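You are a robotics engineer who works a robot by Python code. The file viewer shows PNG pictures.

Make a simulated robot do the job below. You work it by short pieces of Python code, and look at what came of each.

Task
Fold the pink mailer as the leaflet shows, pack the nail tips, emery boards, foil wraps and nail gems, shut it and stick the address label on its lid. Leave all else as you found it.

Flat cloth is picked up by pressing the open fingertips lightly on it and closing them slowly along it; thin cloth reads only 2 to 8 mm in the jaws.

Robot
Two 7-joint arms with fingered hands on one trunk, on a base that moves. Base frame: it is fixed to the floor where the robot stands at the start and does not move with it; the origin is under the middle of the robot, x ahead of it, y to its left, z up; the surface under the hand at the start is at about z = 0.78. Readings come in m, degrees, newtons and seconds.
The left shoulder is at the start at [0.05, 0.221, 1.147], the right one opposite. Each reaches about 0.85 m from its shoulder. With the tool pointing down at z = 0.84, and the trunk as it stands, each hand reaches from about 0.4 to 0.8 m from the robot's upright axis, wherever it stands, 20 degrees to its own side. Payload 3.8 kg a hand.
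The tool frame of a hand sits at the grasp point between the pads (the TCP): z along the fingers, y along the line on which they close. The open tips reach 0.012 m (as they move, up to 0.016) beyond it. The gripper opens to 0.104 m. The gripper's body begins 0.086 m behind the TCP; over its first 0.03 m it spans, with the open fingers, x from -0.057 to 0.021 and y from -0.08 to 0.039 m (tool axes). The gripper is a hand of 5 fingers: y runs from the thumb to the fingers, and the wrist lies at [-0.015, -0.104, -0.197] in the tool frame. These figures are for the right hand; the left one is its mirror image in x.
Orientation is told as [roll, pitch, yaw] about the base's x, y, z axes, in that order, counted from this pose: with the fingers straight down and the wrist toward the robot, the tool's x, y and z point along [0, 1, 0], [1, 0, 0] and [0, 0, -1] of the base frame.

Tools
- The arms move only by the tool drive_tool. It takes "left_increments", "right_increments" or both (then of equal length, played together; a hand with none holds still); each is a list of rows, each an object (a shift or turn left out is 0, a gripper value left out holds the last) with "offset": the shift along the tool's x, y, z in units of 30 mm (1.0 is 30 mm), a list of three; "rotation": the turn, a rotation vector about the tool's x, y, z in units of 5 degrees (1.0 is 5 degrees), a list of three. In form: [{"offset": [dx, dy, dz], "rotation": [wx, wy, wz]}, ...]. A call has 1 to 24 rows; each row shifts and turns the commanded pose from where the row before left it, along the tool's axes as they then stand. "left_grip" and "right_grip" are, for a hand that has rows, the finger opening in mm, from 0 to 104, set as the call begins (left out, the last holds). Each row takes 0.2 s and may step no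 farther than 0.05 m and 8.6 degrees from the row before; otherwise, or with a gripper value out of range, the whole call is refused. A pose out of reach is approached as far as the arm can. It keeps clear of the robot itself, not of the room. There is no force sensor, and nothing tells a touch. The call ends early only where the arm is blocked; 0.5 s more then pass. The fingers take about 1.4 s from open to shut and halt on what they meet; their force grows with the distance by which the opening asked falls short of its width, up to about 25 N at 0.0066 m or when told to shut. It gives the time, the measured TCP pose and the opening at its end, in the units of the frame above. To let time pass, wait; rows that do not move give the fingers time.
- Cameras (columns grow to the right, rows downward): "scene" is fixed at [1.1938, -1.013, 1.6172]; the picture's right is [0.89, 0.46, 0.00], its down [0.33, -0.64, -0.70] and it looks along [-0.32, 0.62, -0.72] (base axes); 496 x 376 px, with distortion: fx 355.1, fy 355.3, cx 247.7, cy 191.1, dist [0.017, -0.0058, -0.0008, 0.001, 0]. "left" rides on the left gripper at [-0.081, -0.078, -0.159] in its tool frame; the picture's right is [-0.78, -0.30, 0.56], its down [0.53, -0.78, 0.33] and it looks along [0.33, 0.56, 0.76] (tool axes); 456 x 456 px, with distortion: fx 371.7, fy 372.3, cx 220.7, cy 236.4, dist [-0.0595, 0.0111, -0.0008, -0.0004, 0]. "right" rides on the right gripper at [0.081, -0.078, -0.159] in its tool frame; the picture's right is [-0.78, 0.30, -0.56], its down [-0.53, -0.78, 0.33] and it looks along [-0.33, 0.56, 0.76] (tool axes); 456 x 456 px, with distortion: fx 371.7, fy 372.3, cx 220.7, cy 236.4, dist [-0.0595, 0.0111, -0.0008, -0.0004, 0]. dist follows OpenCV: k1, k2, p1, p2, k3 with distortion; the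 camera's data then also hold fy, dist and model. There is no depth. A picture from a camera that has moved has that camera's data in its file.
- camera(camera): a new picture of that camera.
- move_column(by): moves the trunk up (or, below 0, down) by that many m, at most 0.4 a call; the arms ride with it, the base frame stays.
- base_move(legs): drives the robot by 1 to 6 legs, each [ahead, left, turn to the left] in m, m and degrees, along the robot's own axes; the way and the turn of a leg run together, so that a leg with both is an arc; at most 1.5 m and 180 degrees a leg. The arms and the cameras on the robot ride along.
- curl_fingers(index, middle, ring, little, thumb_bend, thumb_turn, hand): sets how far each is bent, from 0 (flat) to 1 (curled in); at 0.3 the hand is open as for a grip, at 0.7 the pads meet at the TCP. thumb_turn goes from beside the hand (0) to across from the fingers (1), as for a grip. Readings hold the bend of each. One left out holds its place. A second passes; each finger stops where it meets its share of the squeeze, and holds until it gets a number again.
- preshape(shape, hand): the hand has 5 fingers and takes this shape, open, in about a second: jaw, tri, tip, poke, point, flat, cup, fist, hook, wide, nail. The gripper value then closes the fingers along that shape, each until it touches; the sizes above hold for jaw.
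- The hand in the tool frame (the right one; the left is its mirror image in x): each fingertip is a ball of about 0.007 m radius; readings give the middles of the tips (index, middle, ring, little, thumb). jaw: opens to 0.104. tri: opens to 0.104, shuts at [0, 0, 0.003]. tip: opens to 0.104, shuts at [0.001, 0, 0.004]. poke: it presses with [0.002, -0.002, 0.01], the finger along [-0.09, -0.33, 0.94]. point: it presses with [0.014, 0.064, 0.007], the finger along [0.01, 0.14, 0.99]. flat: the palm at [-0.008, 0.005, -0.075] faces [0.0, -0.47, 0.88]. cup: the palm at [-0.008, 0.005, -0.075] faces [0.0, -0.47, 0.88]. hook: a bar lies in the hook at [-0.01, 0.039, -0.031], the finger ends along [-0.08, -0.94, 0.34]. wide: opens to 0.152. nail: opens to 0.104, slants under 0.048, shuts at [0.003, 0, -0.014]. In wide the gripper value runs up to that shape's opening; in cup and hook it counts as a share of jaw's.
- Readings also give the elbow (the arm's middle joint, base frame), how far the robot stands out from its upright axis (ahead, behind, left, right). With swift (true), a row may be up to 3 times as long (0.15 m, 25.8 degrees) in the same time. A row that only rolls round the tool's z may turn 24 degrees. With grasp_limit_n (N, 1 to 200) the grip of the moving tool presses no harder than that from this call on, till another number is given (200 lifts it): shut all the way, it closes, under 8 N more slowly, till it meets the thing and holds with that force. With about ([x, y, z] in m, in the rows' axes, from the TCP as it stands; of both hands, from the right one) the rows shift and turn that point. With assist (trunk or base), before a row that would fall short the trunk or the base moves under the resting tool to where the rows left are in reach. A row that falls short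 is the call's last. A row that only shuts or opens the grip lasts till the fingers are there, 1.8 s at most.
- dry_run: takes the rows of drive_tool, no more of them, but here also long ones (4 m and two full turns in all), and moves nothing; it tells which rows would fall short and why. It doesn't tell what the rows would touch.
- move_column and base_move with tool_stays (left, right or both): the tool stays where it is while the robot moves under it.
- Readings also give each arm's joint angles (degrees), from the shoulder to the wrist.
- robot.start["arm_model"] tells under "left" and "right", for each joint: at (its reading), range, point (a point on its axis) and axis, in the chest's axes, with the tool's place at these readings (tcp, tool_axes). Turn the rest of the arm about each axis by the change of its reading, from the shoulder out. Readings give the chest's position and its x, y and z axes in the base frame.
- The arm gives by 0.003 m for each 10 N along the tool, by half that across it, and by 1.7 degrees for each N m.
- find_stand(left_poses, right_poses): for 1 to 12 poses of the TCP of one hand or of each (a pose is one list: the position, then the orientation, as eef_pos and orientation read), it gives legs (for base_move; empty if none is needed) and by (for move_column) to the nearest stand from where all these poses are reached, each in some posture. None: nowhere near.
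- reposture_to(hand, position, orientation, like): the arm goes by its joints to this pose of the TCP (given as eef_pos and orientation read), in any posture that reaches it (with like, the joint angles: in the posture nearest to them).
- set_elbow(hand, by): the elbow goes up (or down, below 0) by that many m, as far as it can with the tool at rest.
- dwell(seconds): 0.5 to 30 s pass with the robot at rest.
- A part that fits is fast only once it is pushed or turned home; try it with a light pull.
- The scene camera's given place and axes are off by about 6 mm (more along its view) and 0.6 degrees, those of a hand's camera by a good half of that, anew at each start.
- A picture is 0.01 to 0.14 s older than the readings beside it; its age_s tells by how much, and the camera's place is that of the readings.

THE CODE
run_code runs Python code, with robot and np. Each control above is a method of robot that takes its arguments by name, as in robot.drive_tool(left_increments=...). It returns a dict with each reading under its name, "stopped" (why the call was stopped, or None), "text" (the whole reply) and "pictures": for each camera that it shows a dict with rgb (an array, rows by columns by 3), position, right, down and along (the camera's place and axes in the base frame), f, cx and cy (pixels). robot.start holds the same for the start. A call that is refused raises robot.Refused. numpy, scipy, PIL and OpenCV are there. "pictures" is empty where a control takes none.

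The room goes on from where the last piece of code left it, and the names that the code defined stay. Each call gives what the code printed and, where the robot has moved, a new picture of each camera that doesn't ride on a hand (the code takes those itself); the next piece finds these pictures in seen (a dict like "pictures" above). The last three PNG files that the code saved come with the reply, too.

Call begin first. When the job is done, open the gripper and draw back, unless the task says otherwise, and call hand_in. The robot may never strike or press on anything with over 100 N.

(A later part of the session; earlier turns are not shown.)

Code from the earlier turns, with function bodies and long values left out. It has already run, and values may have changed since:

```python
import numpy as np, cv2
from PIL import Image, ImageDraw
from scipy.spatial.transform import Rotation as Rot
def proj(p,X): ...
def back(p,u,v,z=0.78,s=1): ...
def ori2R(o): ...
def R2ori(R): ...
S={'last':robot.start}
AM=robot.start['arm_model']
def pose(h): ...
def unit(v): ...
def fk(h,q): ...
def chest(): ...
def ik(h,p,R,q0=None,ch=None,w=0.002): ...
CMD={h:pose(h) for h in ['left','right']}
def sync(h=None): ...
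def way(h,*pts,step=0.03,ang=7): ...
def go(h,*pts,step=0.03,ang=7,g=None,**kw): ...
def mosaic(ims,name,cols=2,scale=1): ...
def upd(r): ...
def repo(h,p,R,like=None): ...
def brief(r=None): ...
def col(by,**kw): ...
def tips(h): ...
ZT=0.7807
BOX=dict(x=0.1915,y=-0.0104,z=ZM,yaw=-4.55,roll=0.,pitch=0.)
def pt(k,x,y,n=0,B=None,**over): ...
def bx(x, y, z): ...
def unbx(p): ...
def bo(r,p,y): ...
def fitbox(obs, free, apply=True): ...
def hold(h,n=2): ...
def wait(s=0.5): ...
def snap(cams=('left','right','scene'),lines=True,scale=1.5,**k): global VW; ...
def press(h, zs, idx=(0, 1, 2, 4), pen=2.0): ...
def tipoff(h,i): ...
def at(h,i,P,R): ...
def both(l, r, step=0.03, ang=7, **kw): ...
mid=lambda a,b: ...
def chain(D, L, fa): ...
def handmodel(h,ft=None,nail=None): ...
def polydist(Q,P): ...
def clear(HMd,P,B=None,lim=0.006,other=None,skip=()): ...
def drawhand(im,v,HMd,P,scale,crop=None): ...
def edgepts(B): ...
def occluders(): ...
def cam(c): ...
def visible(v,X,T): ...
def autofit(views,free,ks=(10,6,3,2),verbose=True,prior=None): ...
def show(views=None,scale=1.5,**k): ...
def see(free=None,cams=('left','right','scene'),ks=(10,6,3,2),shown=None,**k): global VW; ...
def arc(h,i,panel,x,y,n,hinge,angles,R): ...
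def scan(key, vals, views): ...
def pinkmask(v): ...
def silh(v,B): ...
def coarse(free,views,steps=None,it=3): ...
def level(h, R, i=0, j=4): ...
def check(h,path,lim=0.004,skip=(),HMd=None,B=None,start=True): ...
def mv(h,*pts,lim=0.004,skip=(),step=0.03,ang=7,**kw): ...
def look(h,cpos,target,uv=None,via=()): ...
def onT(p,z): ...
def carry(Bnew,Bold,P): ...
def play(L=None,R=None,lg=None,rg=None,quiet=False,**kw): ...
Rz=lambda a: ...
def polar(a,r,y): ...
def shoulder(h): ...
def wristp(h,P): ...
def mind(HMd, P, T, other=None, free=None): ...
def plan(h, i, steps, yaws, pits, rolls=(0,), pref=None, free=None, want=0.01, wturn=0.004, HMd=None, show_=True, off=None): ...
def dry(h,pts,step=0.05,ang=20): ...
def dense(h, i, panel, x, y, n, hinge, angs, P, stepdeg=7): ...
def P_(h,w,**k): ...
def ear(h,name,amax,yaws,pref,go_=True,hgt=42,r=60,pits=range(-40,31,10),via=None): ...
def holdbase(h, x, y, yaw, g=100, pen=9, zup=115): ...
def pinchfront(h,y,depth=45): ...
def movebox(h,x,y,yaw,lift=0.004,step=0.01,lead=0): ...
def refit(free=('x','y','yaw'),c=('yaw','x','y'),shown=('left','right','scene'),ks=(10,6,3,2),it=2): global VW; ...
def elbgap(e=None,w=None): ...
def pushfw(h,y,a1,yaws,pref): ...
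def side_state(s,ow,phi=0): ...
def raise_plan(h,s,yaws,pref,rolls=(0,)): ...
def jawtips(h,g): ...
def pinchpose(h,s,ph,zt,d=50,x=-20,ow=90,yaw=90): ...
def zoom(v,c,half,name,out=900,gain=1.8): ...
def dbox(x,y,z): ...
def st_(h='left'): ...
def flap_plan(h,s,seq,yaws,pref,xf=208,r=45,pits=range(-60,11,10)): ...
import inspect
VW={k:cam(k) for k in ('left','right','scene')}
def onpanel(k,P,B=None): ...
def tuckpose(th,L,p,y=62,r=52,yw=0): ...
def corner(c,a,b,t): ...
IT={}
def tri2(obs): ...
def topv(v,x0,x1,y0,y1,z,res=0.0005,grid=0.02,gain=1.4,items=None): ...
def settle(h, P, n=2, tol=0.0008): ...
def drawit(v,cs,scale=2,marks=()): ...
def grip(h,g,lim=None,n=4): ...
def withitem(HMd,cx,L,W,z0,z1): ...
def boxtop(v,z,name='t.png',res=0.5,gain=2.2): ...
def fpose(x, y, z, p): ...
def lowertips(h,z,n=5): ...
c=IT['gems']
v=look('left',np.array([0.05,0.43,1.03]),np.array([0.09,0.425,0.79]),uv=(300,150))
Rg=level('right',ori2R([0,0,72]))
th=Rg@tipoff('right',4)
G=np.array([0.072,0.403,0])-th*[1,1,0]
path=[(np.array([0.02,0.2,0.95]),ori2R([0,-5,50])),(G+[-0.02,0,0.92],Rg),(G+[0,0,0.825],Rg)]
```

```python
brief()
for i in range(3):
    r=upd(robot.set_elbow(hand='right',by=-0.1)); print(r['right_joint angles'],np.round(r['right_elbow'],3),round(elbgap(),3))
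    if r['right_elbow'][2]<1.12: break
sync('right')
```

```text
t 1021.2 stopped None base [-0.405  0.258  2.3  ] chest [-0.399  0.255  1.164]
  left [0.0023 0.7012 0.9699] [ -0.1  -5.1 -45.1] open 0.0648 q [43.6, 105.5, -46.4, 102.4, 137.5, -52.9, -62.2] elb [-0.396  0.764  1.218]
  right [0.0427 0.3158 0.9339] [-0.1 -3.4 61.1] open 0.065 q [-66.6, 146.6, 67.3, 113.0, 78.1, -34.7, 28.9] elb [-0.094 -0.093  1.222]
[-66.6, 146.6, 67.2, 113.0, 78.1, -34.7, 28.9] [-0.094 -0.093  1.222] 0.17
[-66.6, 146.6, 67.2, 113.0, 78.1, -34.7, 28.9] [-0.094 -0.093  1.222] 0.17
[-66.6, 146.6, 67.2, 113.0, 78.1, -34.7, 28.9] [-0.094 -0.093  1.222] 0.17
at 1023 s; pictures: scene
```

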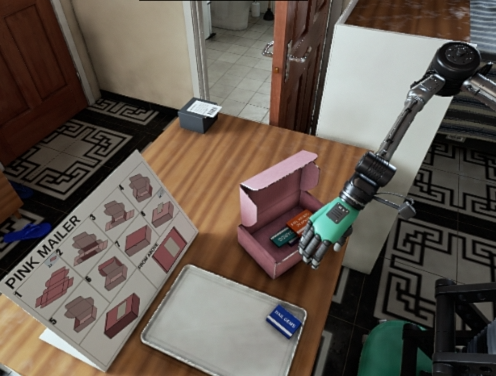

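```python
mv('right',(np.array([0.01,0.18,0.96]),ori2R([0,-8,50])),(np.array([-0.01,0.03,0.95]),ori2R([0,-15,35])),quiet=True); brief()
def jpath(h,q1,q0=None,n=12):
    q0=np.array(S['last'][h+'_joint angles'] if q0 is None else q0); cp,cR=chest(); out=[]
    for t in np.linspace(0,1,n):
        a,b,pts=fk(h,q0+(np.array(q1)-q0)*t); out.append((cR@a+cp,cR@b,cR@pts[3]+cp))
    return out
p,R=pose('right')
q,e,a,pts=ik('right',p,R,q0=[55,75,-85,130,30,-10,45],w=0.01); print(np.round(q),e,pts[3])
for P in jpath('right',q): print(np.round(P[0],3),np.round(R2ori(P[1])),np.round(P[2],3))
```

```text
t 1026.4 stopped None base [-0.405  0.258  2.3  ] chest [-0.399  0.255  1.165]
  left [0.0027 0.7012 0.9697] [ -0.1  -5.  -45.1] open 0.0648 q [43.5, 105.4, -46.5, 102.4, 137.5, -52.9, -62.2] elb [-0.396  0.764  1.218]
  right [-0.0091  0.0314  0.9528] [  0.  -14.8  35.5] open 0.065 q [-44.0, 66.9, 46.0, 143.5, 73.4, -45.2, 2.5] elb [-0.4   -0.243  1.085]
[ 65. 106. -70. 142.  79. -25.   9.] 0.0033069350390217533 [-0.3805 -0.2537  1.1972]
[-0.01   0.032  0.953] [ -0. -15.  36.] [-0.402 -0.243  1.084]
[-0.008  0.068  0.958] [  1. -17.  40.] [-0.376 -0.246  1.083]
[-0.009  0.097  0.961] [  2. -18.  44.] [-0.353 -0.249  1.087]
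[-0.013  0.118  0.962] [  2. -18.  48.] [-0.334 -0.25   1.097]
[-0.016  0.129  0.961] [  1. -17.  50.] [-0.32  -0.252  1.112]
[-0.019  0.132  0.958] [  1. -16.  52.] [-0.312 -0.253  1.128]
[-0.019  0.127  0.954] [ -0. -15.  52.] [-0.31  -0.254  1.146]
[-0.018  0.115  0.95 ] [ -1. -14.  51.] [-0.314 -0.255  1.163]
[-0.015  0.097  0.948] [ -1. -13.  49.] [-0.324 -0.256  1.178]
[-0.012  0.076  0.948] [ -1. -13.  45.] [-0.339 -0.256  1.19 ]
[-0.008  0.053  0.949] [ -1. -13.  41.] [-0.359 -0.255  1.197]
[-0.006  0.03   0.952] [  1. -15.  36.] [-0.381 -0.254  1.197]
at 1026 s; pictures: scene
```

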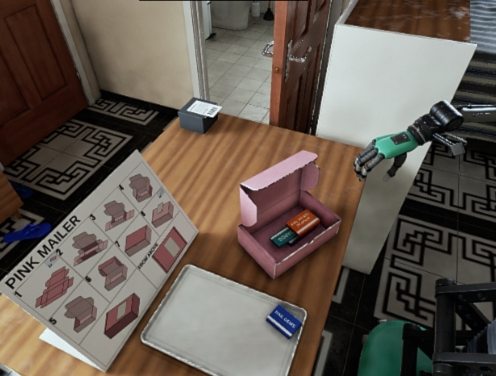

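```python
r=upd(robot.set_elbow(hand='right',by=-0.04)); sync('right'); print(r['right_joint angles'],np.round(r['right_elbow'],3))
for P in [(np.array([0.01,0.13,0.94]),ori2R([0,-12,45])),(np.array([0.02,0.25,0.93]),ori2R([0,-8,58])),(G+[-0.02,0,0.91],Rg)]:
    mv('right',P,quiet=True); r=S['last']; print(r['right_joint angles'],np.round(r['right_elbow'],3))
    assert r['right_joint angles'][1]<85
mv('right',(G+[0,0,0.825],Rg),quiet=True); wait(0.5); sync('right'); print(settle('right',G+[0,0,0.825]))
v=cam('right'); vl=cam('left'); mosaic([drawit(v,[c],1.6,marks=tips('right')),drawit(vl,[c],1.6,marks=tips('right'))],'l1.png'); print(np.round(tips('right'),4))
```

```text
[-30.6, 59.9, 36.0, 143.6, 71.6, -53.4, -0.7] [-0.401 -0.228  1.04 ]
[-27.1, 108.4, 22.1, 139.5, 59.0, -24.6, 38.5] [-0.26  -0.233  1.224]
Traceback (most recent call last):
  File "code172", line 4, in <module>
    assert r['right_joint angles'][1]<85
           ^^^^^^^^^^^^^^^^^^^^^^^^^^^^^
AssertionError
at 1029 s; pictures: scene
```

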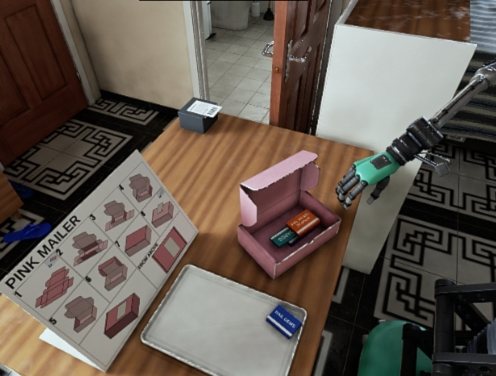

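```python
brief(); p,R=pose('right'); p2=np.array([0.01,0.13,0.96])
q,e,a,pts=ik('right',p2,R,q0=[70,65,-90,135,60,-30,35],w=0.005); print(np.round(q),e,pts[3])
JP=jpath('right',q)
for P in JP: print(np.round(P[0],3),np.round(R2ori(P[1])),np.round(P[2],3))
print(check('right',[P[:2] for P in JP],lim=0.03))
```

```text
t 1028.7 stopped None base [-0.405  0.258  2.3  ] chest [-0.399  0.254  1.163]
  left [0.0015 0.7013 0.9712] [ -0.1  -5.  -45.1] open 0.0648 q [44.0, 105.7, -46.4, 102.6, 137.6, -53.1, -62.0] elb [-0.395  0.763  1.216]
  right [0.0104 0.1284 0.9406] [ -0.2 -12.2  44.7] open 0.065 q [-27.1, 108.4, 22.1, 139.5, 59.0, -24.6, 38.5] elb [-0.26  -0.233  1.224]
[ 82.  82. -80. 140.  67. -41.  23.] 2.4451251071327506e-05 [-0.2742 -0.2485  1.1447]
[0.009 0.128 0.942] [ -0. -12.  45.] [-0.26  -0.236  1.227]
[0.017 0.103 0.946] [ -2. -12.  41.] [-0.279 -0.242  1.225]
[0.022 0.084 0.949] [ -2. -12.  38.] [-0.294 -0.247  1.219]
[0.025 0.071 0.952] [ -2. -13.  36.] [-0.307 -0.251  1.21 ]
[0.026 0.065 0.954] [ -1. -13.  34.] [-0.315 -0.254  1.198]
[0.026 0.064 0.956] [ -0. -14.  33.] [-0.32  -0.256  1.185]
[0.025 0.069 0.957] [  1. -14.  33.] [-0.32  -0.257  1.173]
[0.024 0.078 0.958] [  2. -14.  34.] [-0.317 -0.257  1.161]
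[0.022 0.091 0.959] [  2. -14.  36.] [-0.309 -0.256  1.152]
[0.019 0.104 0.959] [  2. -14.  38.] [-0.299 -0.254  1.146]
[0.015 0.118 0.96 ] [  1. -13.  41.] [-0.287 -0.252  1.143]
[0.01 0.13 0.96] [ -0. -12.  45.] [-0.274 -0.248  1.145]
{}
at 1029 s; pictures: none, as the robot has not moved
```

```python
repo('right',p2,R,like=q); r=S['last']; print(r['right_joint angles'],np.round(r['right_elbow'],3))
for P in [(np.array([0.02,0.19,0.945]),ori2R([0,-10,52])),(np.array([0.03,0.27,0.93]),ori2R([0,-8,58])),(G+[-0.02,0,0.91],Rg)]:
    assert r['right_joint angles'][0]>30
    mv('right',P,quiet=True); r=S['last']; print(r['right_joint angles'],np.round(r['right_elbow'],3))
mv('right',(G+[0,0,0.825],Rg),quiet=True); wait(0.5); sync('right'); print(settle('right',G+[0,0,0.825]))
v=cam('right'); vl=cam('left'); mosaic([drawit(v,[c],1.6,marks=tips('right')),drawit(vl,[c],1.6,marks=tips('right'))],'l1.png'); print(np.round(tips('right'),4))
```

```text
[76.3, 82.4, -74.9, 139.6, 67.2, -41.2, 22.3] [-0.276 -0.247  1.144]
[79.8, 67.3, -78.7, 133.3, 66.1, -46.2, 21.3] [-0.205 -0.216  1.118]
[79.7, 48.9, -80.1, 124.0, 62.2, -51.2, 22.7] [-0.141 -0.158  1.092]
[84.2, 10.3, -83.6, 85.2, 74.0, -55.4, 4.7] [-0.062  0.021  1.098]
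[ 0.9 -1.3 -0.9]
[[0.0913 0.4774 0.82  ]
 [0.1074 0.4732 0.8209]
 [0.1223 0.4674 0.8236]
 [0.139  0.4649 0.8373]
 [0.0738 0.4002 0.821 ]]
at 1041 s; pictures: scene, l1.png
```

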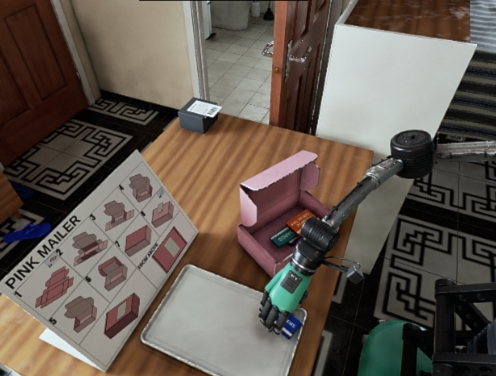

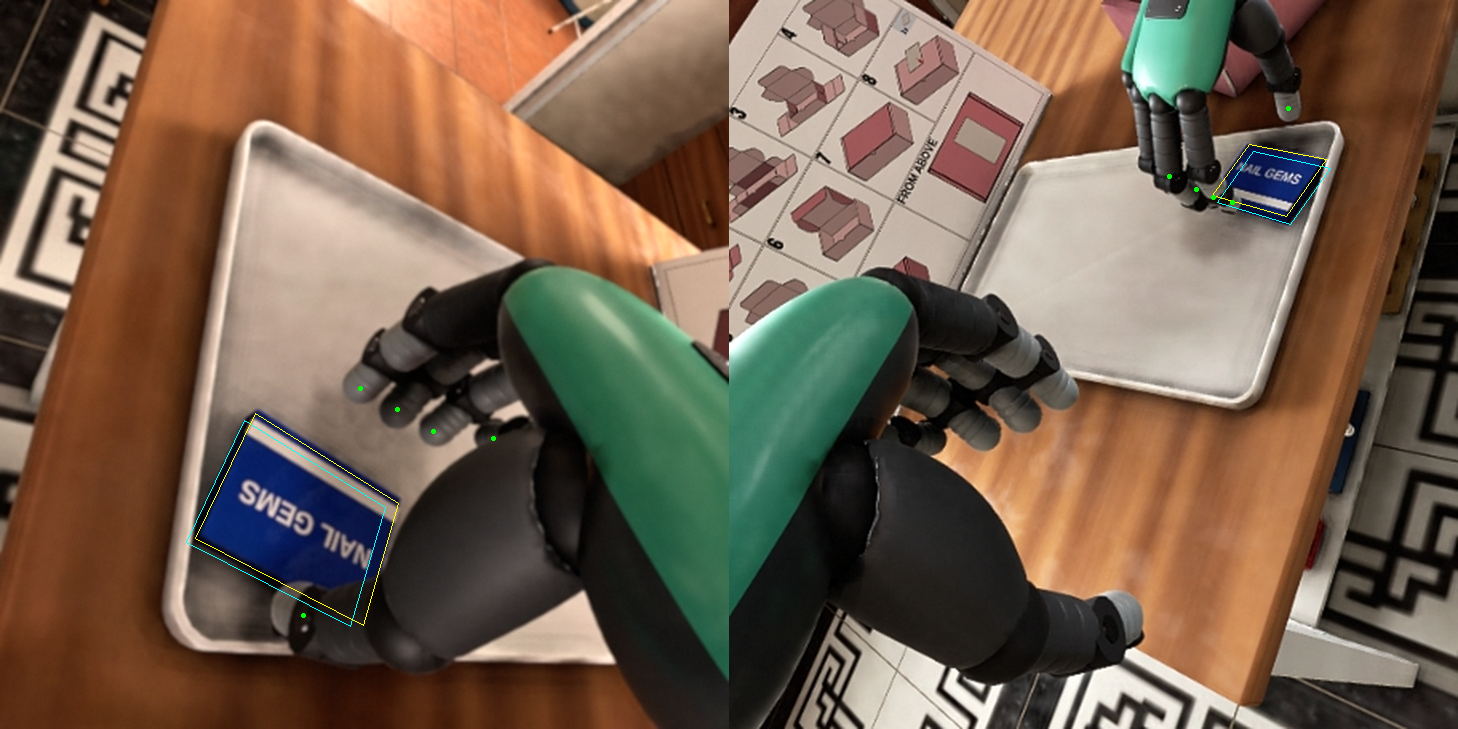

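```python
go('right',CMD['right'][0]+[-0.001,0.002,-0.018],step=0.006,quiet=True); t=tips('right'); print(np.round(t[4],4))
go('right',CMD['right'][0]+[0.072-t[4,0],0.403-t[4,1],0],quiet=True); print(np.round(tips('right')[4],4))
lowertips('right',0.7908)
grip('right',0,10,5); print(np.round(tips('right'),4))
ZG=pose('right')[0][2]
go('right',CMD['right'][0]+[0.003,0.002,0.02],step=0.006,quiet=True); go('right',CMD['right'][0]+[-0.01,0,0.08],step=0.02)
v=cam('right'); vl=cam('left'); mosaic([drawit(v,[],1.6,marks=tips('right')),drawit(vl,[],1.6,marks=tips('right'))],'l1.png')
```

```text
[0.0732 0.4031 0.8061]
[0.0713 0.4039 0.8049]
tips [[0.0867, 0.4816, 0.7912], [0.1028, 0.4774, 0.7921], [0.0692, 0.4045, 0.7922]] err [-1.9  2.   2.3]
open 0.043
[[0.0834 0.4691 0.7917]
 [0.0987 0.4639 0.792 ]
 [0.115  0.4588 0.796 ]
 [0.132  0.4661 0.8077]
 [0.0701 0.4098 0.7916]]
right at [0.0756 0.4443 0.8941] err mm [0.  1.3 1.1] deg 0.1 open 0.0431
at 1049 s; pictures: scene, l1.png
```

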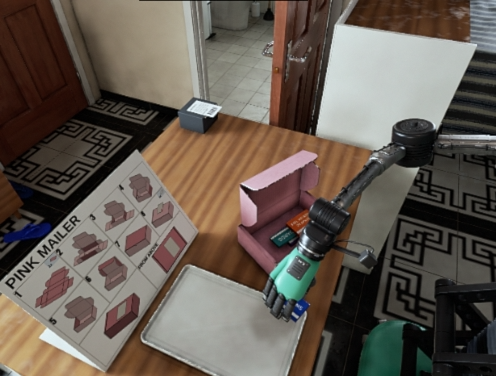

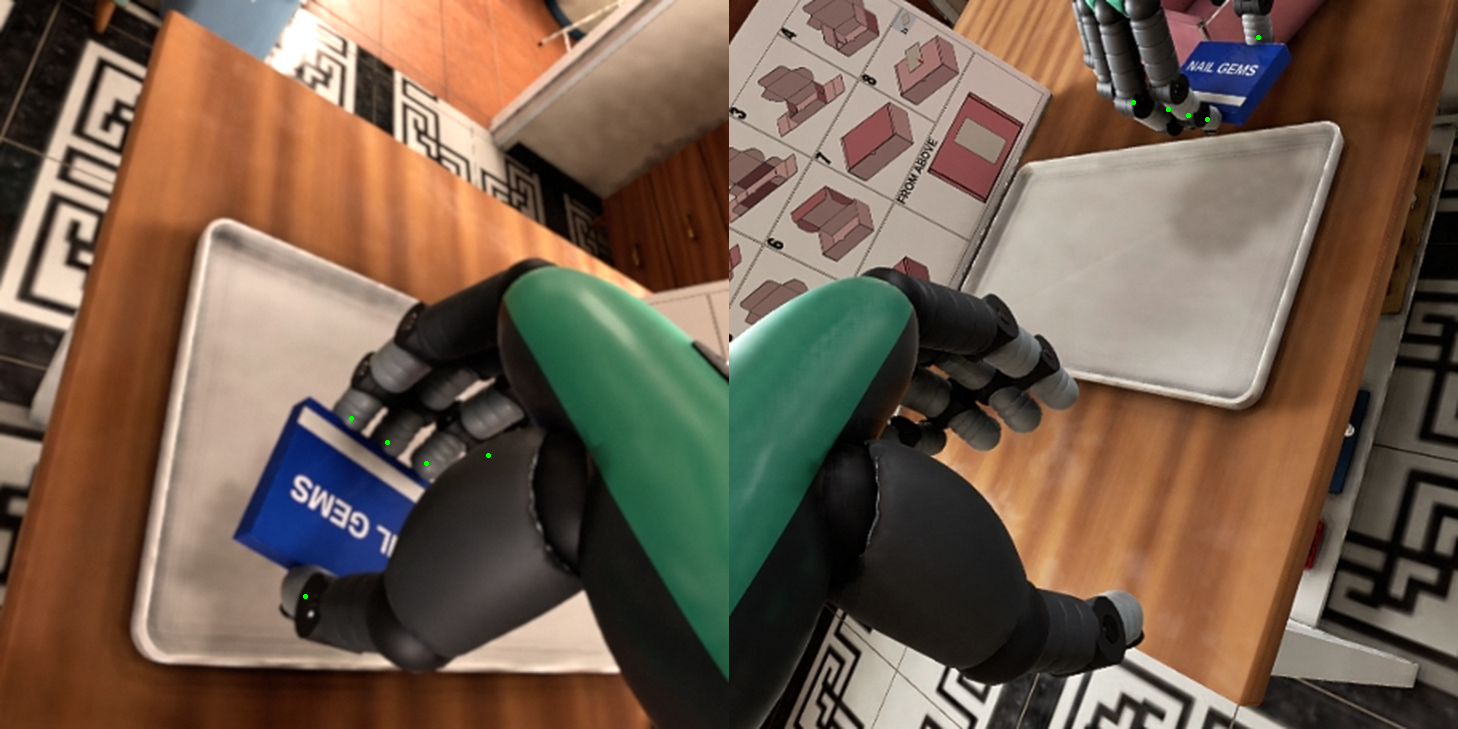

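```python
p,R=pose('right'); zt=p[2]-(ZG-0.7935)
print(ZG,[np.round(R.T@(back(v,u,w,zt,1.6)-p)*1000,1) for u,w in ((310,398),(246,540),(435,482))])
HMi=withitem(handmodel('right'),-0.012,0.07,0.05,0.0,0.012)
R_=Rz(BOX['yaw']-72)@Rg; y=-40; x=3
path=[(np.array([0.04,0.33,0.92]),Rz(-35)@Rg),(bx(-80,30,135),Rz(25)@R_),(bx(-60,y,130),R_),(bx(-10,y,115),R_),(bx(x,y,95),R_),(bx(x,y,70),R_)]
print(check('right',way('right',*path),lim=0.008,HMd=HMi)); assert dry('right',path)
for P in path[:4]: go('right',P,step=0.02,ang=5,quiet=True); print(S['last']['right_joint angles'])
go('right',*path[4:],step=0.012)
print(settle('right',bx(x,y,70)))
refit(free=('x','y','yaw'),c=None,shown=('right',))
mosaic([boxtop(VW['right'],68,None),boxtop(VW['scene'],68,None,gain=1.5)],'t.png')
```

```text
0.7952 [array([23. , 22.5,  1.8]), array([ 24.4, -28.6,   1.3]), array([-33.5,  21.9,   2.1])]
{}
dry: every row is in reach
[84.2, 29.6, -84.2, 115.1, 49.5, -69.7, 54.0]
[83.3, 28.8, -82.7, 108.4, 40.6, -89.5, 82.8]
[80.4, 33.9, -81.2, 113.3, 39.7, -104.5, 102.1]
[81.1, 35.3, -82.3, 105.1, 39.3, -96.8, 96.4]
right at [0.1472 0.1579 0.8523] err mm [1.3 2.1 1.6] deg 0.3 open 0.0431
[ 0.5  0.4 -0.3]
fit {'x': 0.1632, 'y': 0.1938, 'yaw': -28.1} med px 0.47 n 629 {}
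at 1058 s; pictures: scene, hands.png, t.png
```

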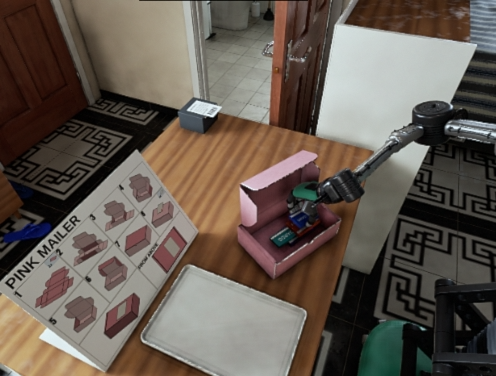

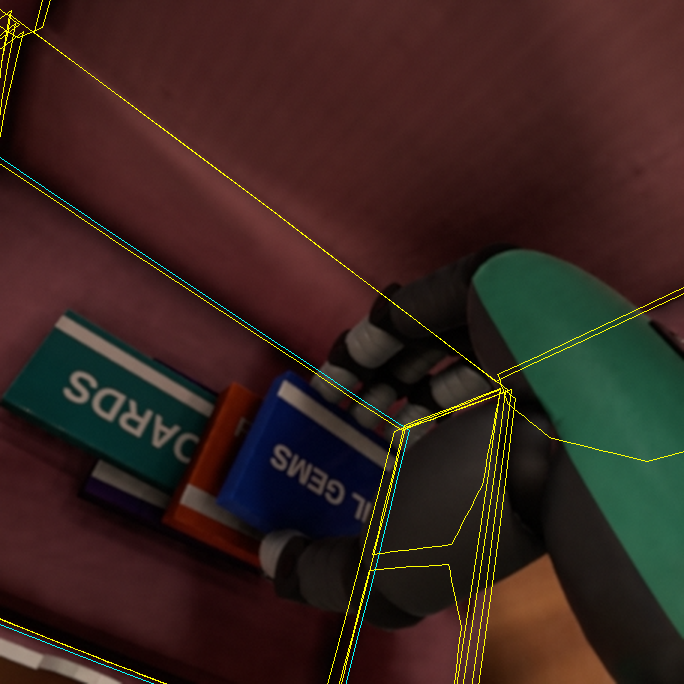

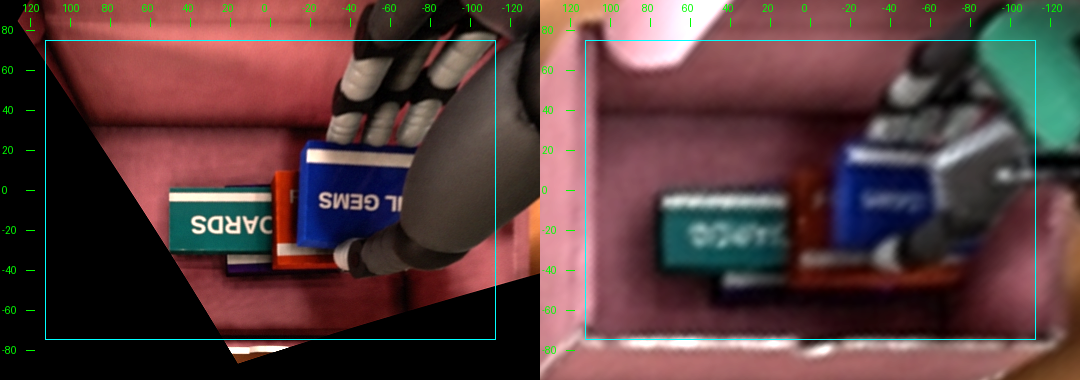

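```python
go('right',CMD['right'][0]-[0,0,pose('right')[0][2]-(ZT+0.054)],step=0.004); print(unbx(pose('right')[0]),unbx(tips('right'))[[0,1,4]].tolist())
grip('right',60,None,4)
go('right',CMD['right'][0]+dbox(0,0,22),step=0.008,quiet=True); mv('right',bx(-15,-40,100),(bx(-60,-45,135),bo(0,0,20)),step=0.02,quiet=True); wait(0.5)
refit(free=('x','y','yaw','lid','tuck','bw','flL','flR'),c=None,shown=('right','scene'))
mosaic([boxtop(VW['right'],52,None),boxtop(VW['scene'],52,None,gain=1.5)],'t.png')
```

```text
right at [0.1473 0.1569 0.8335] err mm [ 1.7  2.8 -0.3] deg 0.3 open 0.0427
[  3.4 -40.   52.8] [[29.6, -34.6, 49.4], [29.2, -50.8, 49.6], [-31.1, -39.1, 49.2]]
open 0.0596
fit {'x': 0.1638, 'y': 0.1946, 'yaw': -28.5, 'lid': -3.2, 'tuck': 73.0, 'bw': 90.1, 'flL': 93.9, 'flR': 85.5} med px 0.50 n 820 {'lid': 103, 'tuck': 63, 'bw': 1, 'flL': 50, 'flR': 7}
at 1064 s; pictures: scene, hands.png, sc.png, t.png
```

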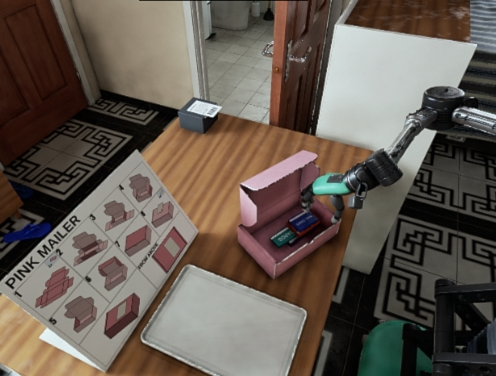

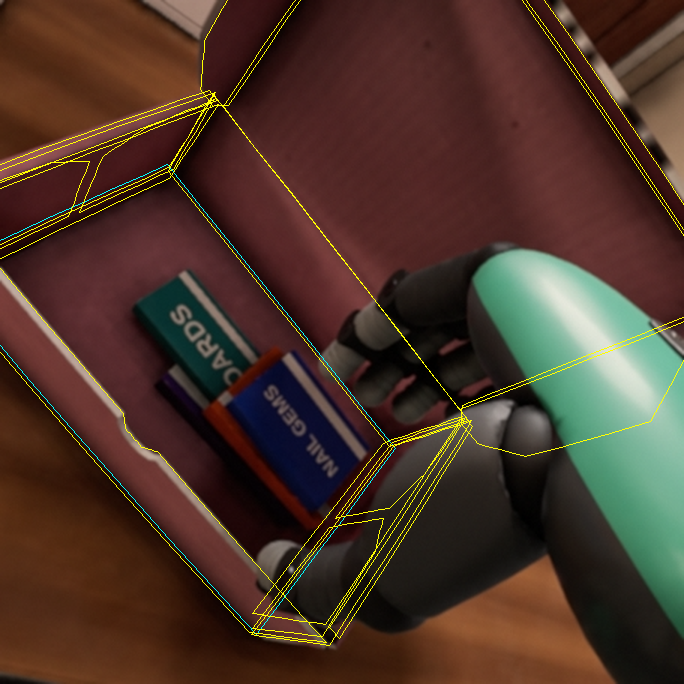

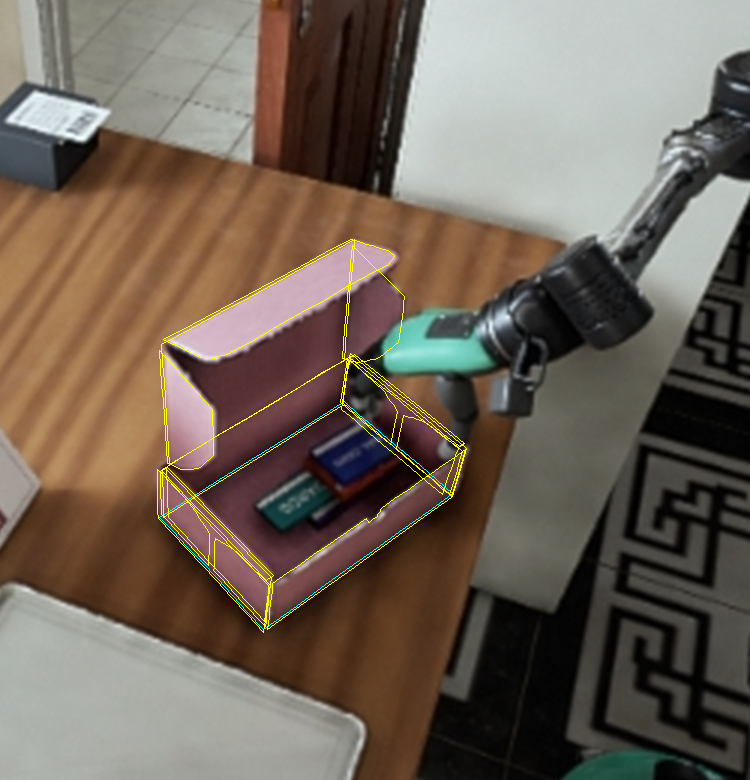

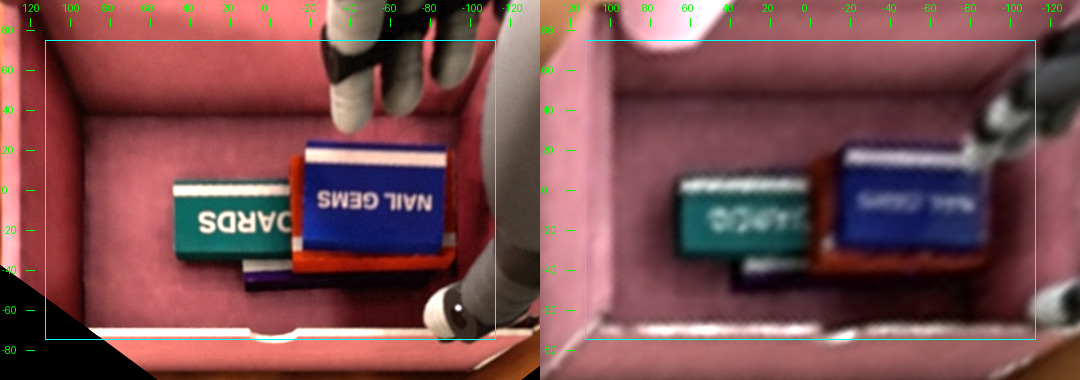

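```python
BOX.update(tuck=75,flR=90)
mv('right',(bx(-85,-60,140),bo(0,0,20)),(bx(-70,-200,130),bo(20,0,20)),quiet=True); print(S['last']['right_joint angles'])
grip('left',104,200,2); grip('right',90,200,3)
col(0.06)
vl=look('left',bx(-260,60,250),bx(20,-20,120),uv=(290,150))
refit(free=('x','y','yaw','lid','tuck','bw','fw','flL','flR'),c=None); brief()
```

```text
[70.5, 91.9, -78.0, 142.7, 46.3, -50.0, 83.5]
open 0.0968
open 0.0904
chest [-0.4148  0.2544  1.2232] [-0.296, 0.161] None
fit {'x': 0.1614, 'y': 0.1929, 'yaw': -27.9, 'lid': 0.8, 'tuck': 73.9, 'bw': 87.3, 'fw': 90.0, 'flL': 87.7, 'flR': 89.6} med px 0.52 n 1218 {'lid': 177, 'tuck': 86, 'bw': 19, 'fw': 105, 'flL': 64, 'flR': 86}
t 1080.5 stopped None base [-0.405  0.258  2.3  ] chest [-0.415  0.254  1.223]
  left [0.0857 0.313  0.8909] [-26.5 -21.9 -26.8] open 0.0968 q [40.8, 50.1, -60.8, 104.4, 68.2, -20.2, 13.7] elb [-0.257  0.689  1.063]
  right [0.0078 0.0538 0.9714] [20.1  0.  -8.3] open 0.0904 q [64.4, 88.7, -75.2, 139.4, 46.7, -50.5, 82.6] elb [-0.324 -0.256  1.21 ]
at 1081 s; pictures: scene, hands.png, sc.png
```

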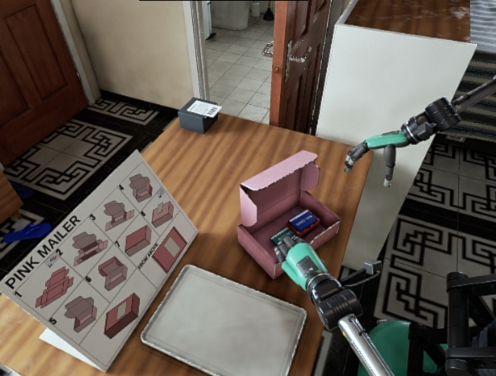

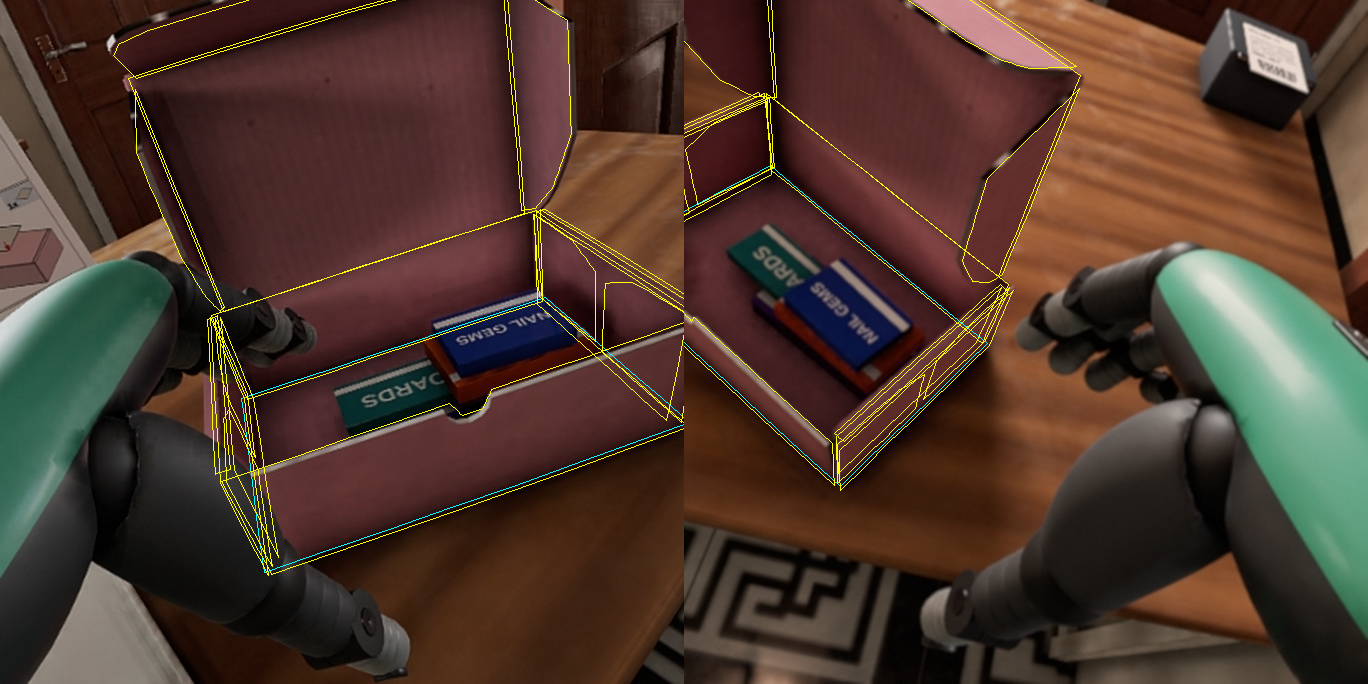

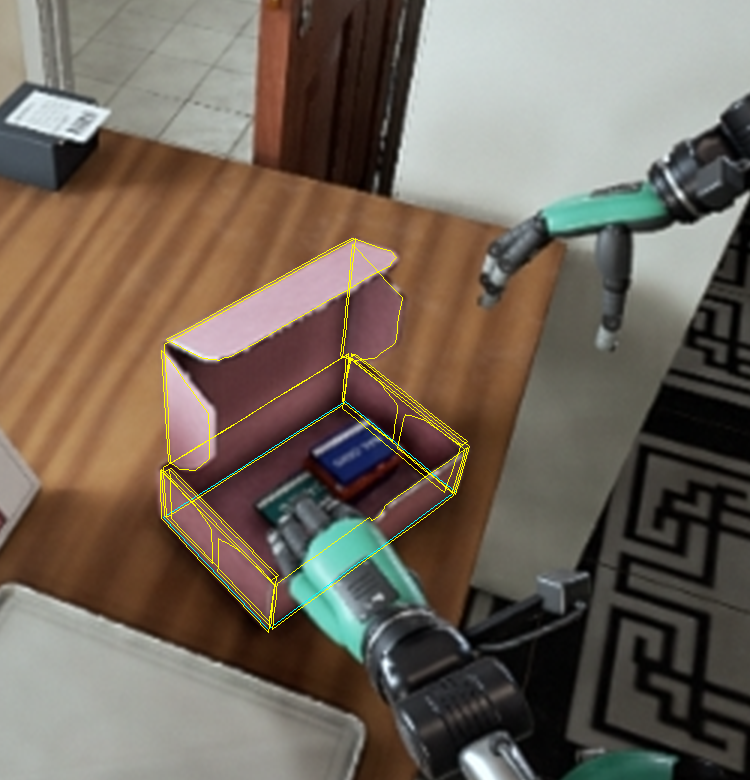

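```python
BOX.update(flL=92)
def alignpair(h,R,d,i=0,j=4):
    u=unit(R@(tipoff(h,i)-tipoff(h,j))); ax=np.cross(u,d); return Rot.from_rotvec(unit(ax)*np.arcsin(np.linalg.norm(ax))).as_matrix()@R
Rp=alignpair('right',bo(30,0,0),unit(dbox(1000,0,0)))
mid=(tipoff('right',0)+tipoff('right',4))/2
pin=lambda z,y=-119.5:(bx(-2,y,z)-Rp@mid,Rp)
HR=handmodel('right')
print(R2ori(Rp),unbx(wristp('right',pin(83))))
for L in (0,30,60,75,90): print(L,clear(HR,pin(83),dict(BOX,lid=L,tuck=100),lim=0.01))
print(dry('right',[pin(130,-140),pin(100),pin(75)]))
q,e,a,pts=ik('right',*pin(83)); print(np.round(q),e,pts[3],elbgap(pts[3],wristp('right',pin(83))))
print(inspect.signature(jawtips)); print(np.round(jawtips('left',45)*1000,1) if 0 else '')
```

```text
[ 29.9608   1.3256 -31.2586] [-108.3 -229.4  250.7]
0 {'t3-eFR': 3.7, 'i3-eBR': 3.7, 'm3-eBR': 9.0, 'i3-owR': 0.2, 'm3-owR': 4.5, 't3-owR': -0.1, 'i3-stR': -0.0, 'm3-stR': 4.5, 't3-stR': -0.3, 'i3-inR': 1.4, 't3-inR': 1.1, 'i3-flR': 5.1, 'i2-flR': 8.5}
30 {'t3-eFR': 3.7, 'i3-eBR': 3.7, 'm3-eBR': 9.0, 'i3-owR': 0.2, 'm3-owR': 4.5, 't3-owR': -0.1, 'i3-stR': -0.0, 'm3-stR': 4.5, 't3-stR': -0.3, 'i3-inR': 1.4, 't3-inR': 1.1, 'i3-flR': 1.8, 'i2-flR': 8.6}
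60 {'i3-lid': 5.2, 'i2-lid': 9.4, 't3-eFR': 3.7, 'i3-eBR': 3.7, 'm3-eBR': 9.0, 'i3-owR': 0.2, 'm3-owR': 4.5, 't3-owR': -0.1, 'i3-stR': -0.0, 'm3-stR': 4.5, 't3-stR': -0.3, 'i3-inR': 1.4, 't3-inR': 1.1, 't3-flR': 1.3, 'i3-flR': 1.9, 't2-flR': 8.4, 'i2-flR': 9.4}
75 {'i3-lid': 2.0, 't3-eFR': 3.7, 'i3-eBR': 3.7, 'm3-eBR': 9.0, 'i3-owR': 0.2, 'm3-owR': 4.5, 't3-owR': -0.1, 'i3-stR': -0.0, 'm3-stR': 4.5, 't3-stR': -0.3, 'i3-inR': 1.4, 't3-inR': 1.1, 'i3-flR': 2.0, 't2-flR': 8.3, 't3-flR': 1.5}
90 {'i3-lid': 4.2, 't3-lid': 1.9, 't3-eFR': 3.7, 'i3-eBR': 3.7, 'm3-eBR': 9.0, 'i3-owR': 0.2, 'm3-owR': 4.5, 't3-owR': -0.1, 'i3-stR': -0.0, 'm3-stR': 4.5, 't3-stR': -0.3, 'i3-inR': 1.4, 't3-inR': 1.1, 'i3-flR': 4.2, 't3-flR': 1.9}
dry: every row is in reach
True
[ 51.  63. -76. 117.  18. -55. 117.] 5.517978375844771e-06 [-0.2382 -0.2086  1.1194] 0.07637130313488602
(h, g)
at 1083 s; pictures: scene
```

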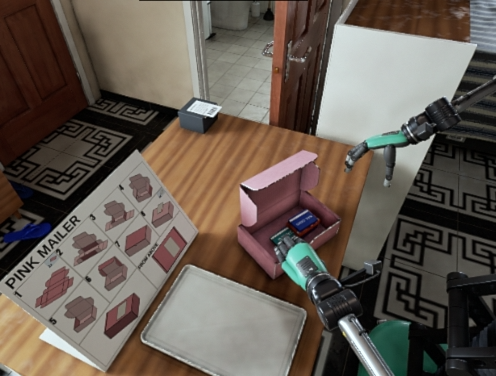

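```python
mv('right',pin(140,-150),pin(97,-121),step=0.02,quiet=True); wait(0.5); sync('right'); print(settle('right',pin(95,-120.5)[0]))
refit(free=('x','y','yaw','lid'),c=None,shown=None); print(unbx(tips('right')))
show(VW,marks=tips('right'))
```

```text
Traceback (most recent call last):
  File "code180", line 1, in <module>
    mv('right',pin(140,-150),pin(97,-121),step=0.02,quiet=True); wait(0.5); sync('right'); print(settle('right',pin(95,-120.5)[0]))
    ~~^^^^^^^^^^^^^^^^^^^^^^^^^^^^^^^^^^^^^^^^^^^^^^^^^^^^^^^^^
RuntimeError: would touch {'i3-flR': (3.3, '16/16')}
at 1083 s; pictures: none, as the robot has not moved
```

```python
mv('right',pin(140,-150),pin(97,-124),step=0.02,quiet=True,lim=0.003); wait(0.5); sync('right'); print(settle('right',pin(95,-121)[0]))
refit(free=('x','y','yaw','lid'),c=None,shown=None); print(unbx(tips('right')))
show(VW,marks=tips('right'))
```

```text
[0.1 0.1 1.2]
fit {'x': 0.1606, 'y': 0.1933, 'yaw': -28.3, 'lid': 0.7} med px 0.54 n 996 {'lid': 153}
[[  52.5 -120.2   96. ]
 [  51.7 -135.    88.7]
 [  50.6 -150.5   82.9]
 [  48.1 -172.5   90.1]
 [ -52.7 -121.3   96.5]]
at 1089 s; pictures: scene, hands.png, sc.png
```

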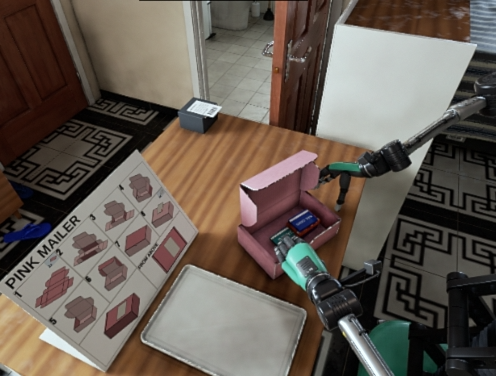

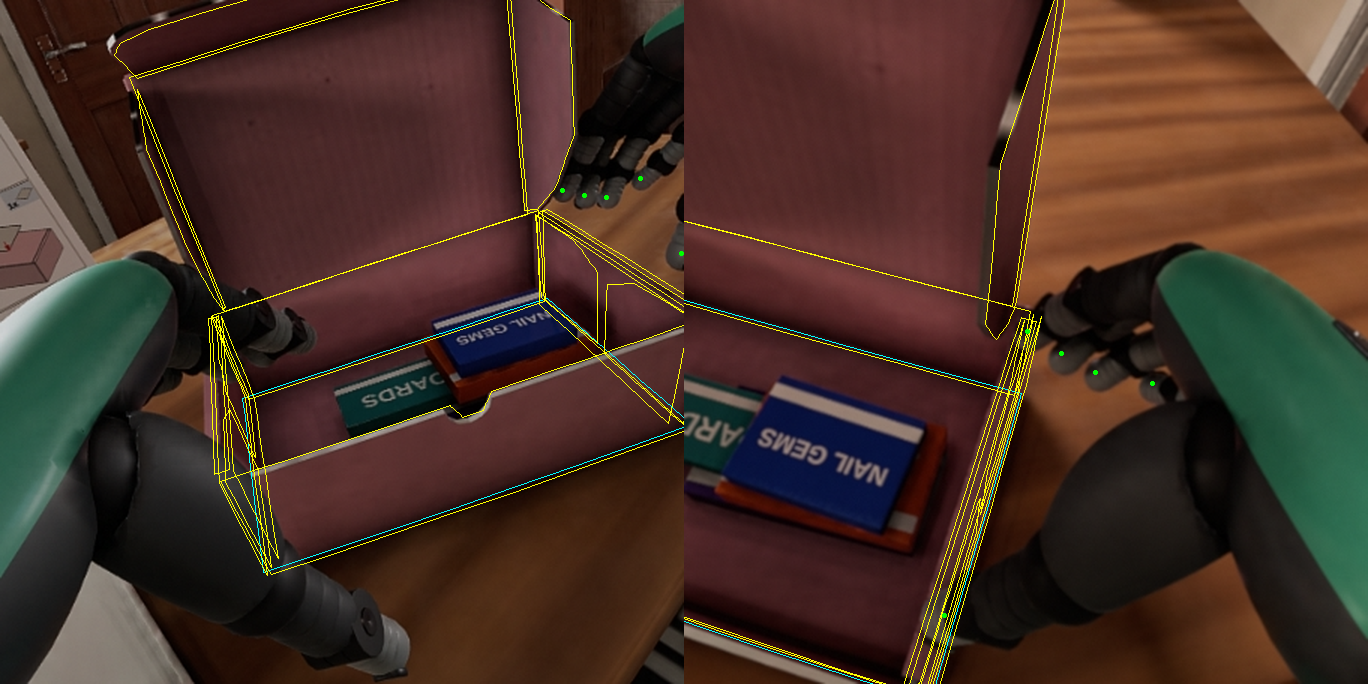

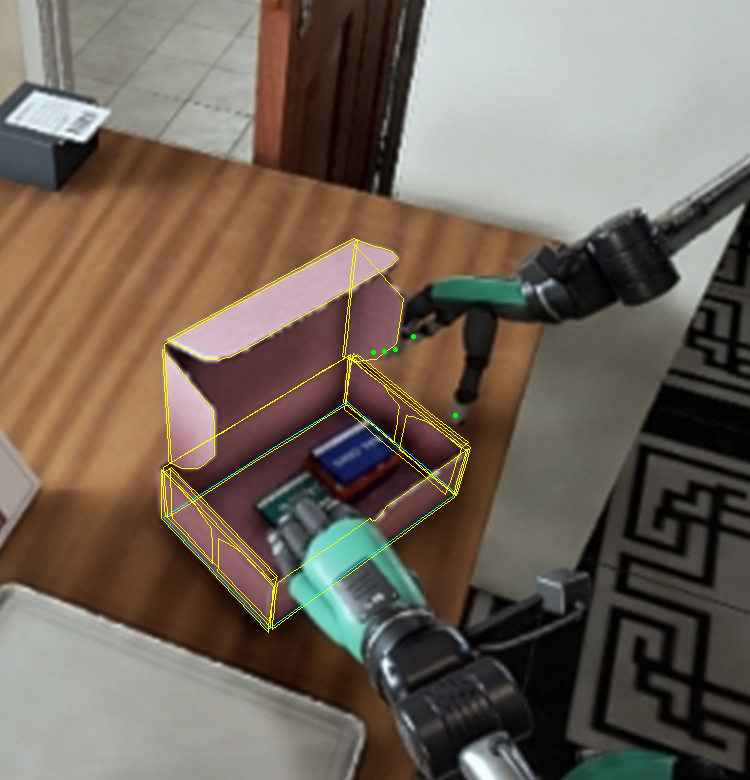

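```python
def marked(v,marks,scale=3,crop=None,gain=1.8):
    im=Image.fromarray(np.clip(v['rgb']*float(gain),0,255).astype(np.uint8)); im=im.resize((int(im.width*scale),int(im.height*scale)),Image.LANCZOS); d=ImageDraw.Draw(im)
    for m in marks:
        u,w=(proj(v,m)[0]+0.5)*scale-0.5; d.ellipse([u-2,w-2,u+2,w+2],fill=(0,255,0))
    return im.crop([int(c*scale) for c in crop]) if crop else im
mk=[bx(x,y,76) for x in (-52,-20,20,52) for y in (-112.5,-122.5)]
marked(VW['right'],mk,4,(110,180,300,456)).save('z.png')
```

```text
at 1089 s; pictures: z.png
```

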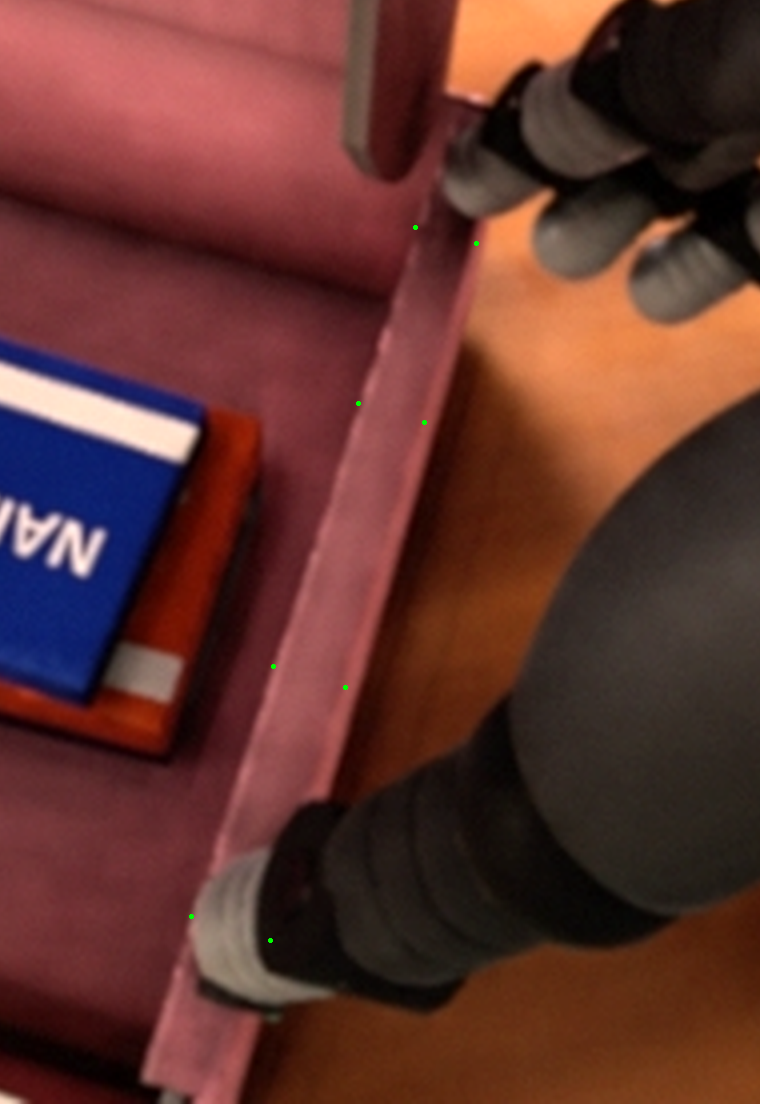

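```python
go('right',CMD['right'][0]+dbox(0,0.5,-12),step=0.004); print(unbx(tips('right'))[[0,1,4]].tolist())
go('right',CMD['right'][0]+dbox(0,0,-8),step=0.002); print(unbx(tips('right'))[[0,1,4]].tolist())
refit(free=('x','y','yaw','lid'),c=None,shown=('left','right')); print(unbx(tips('right'))[[0,1,4]].tolist())
```

```text
right at [0.1015 0.0831 0.8674] err mm [-1.3 -0.1  2.5] deg 0.1 open 0.0904
[[52.5, -119.8, 84.3], [51.7, -134.6, 77.0], [-52.7, -120.9, 84.8]]
right at [0.1019 0.0837 0.8629] err mm [-0.9  0.5  6. ] deg 0.4 open 0.0902
[[52.3, -118.4, 80.9], [51.8, -133.9, 72.6], [-53.2, -119.0, 82.1]]
fit {'x': 0.1597, 'y': 0.1932, 'yaw': -28.0, 'lid': 0.4} med px 0.51 n 942 {'lid': 150}
[[52.5, -118.2, 80.9], [51.9, -133.7, 72.6], [-53.1, -118.3, 82.1]]
at 1094 s; pictures: scene, hands.png
```

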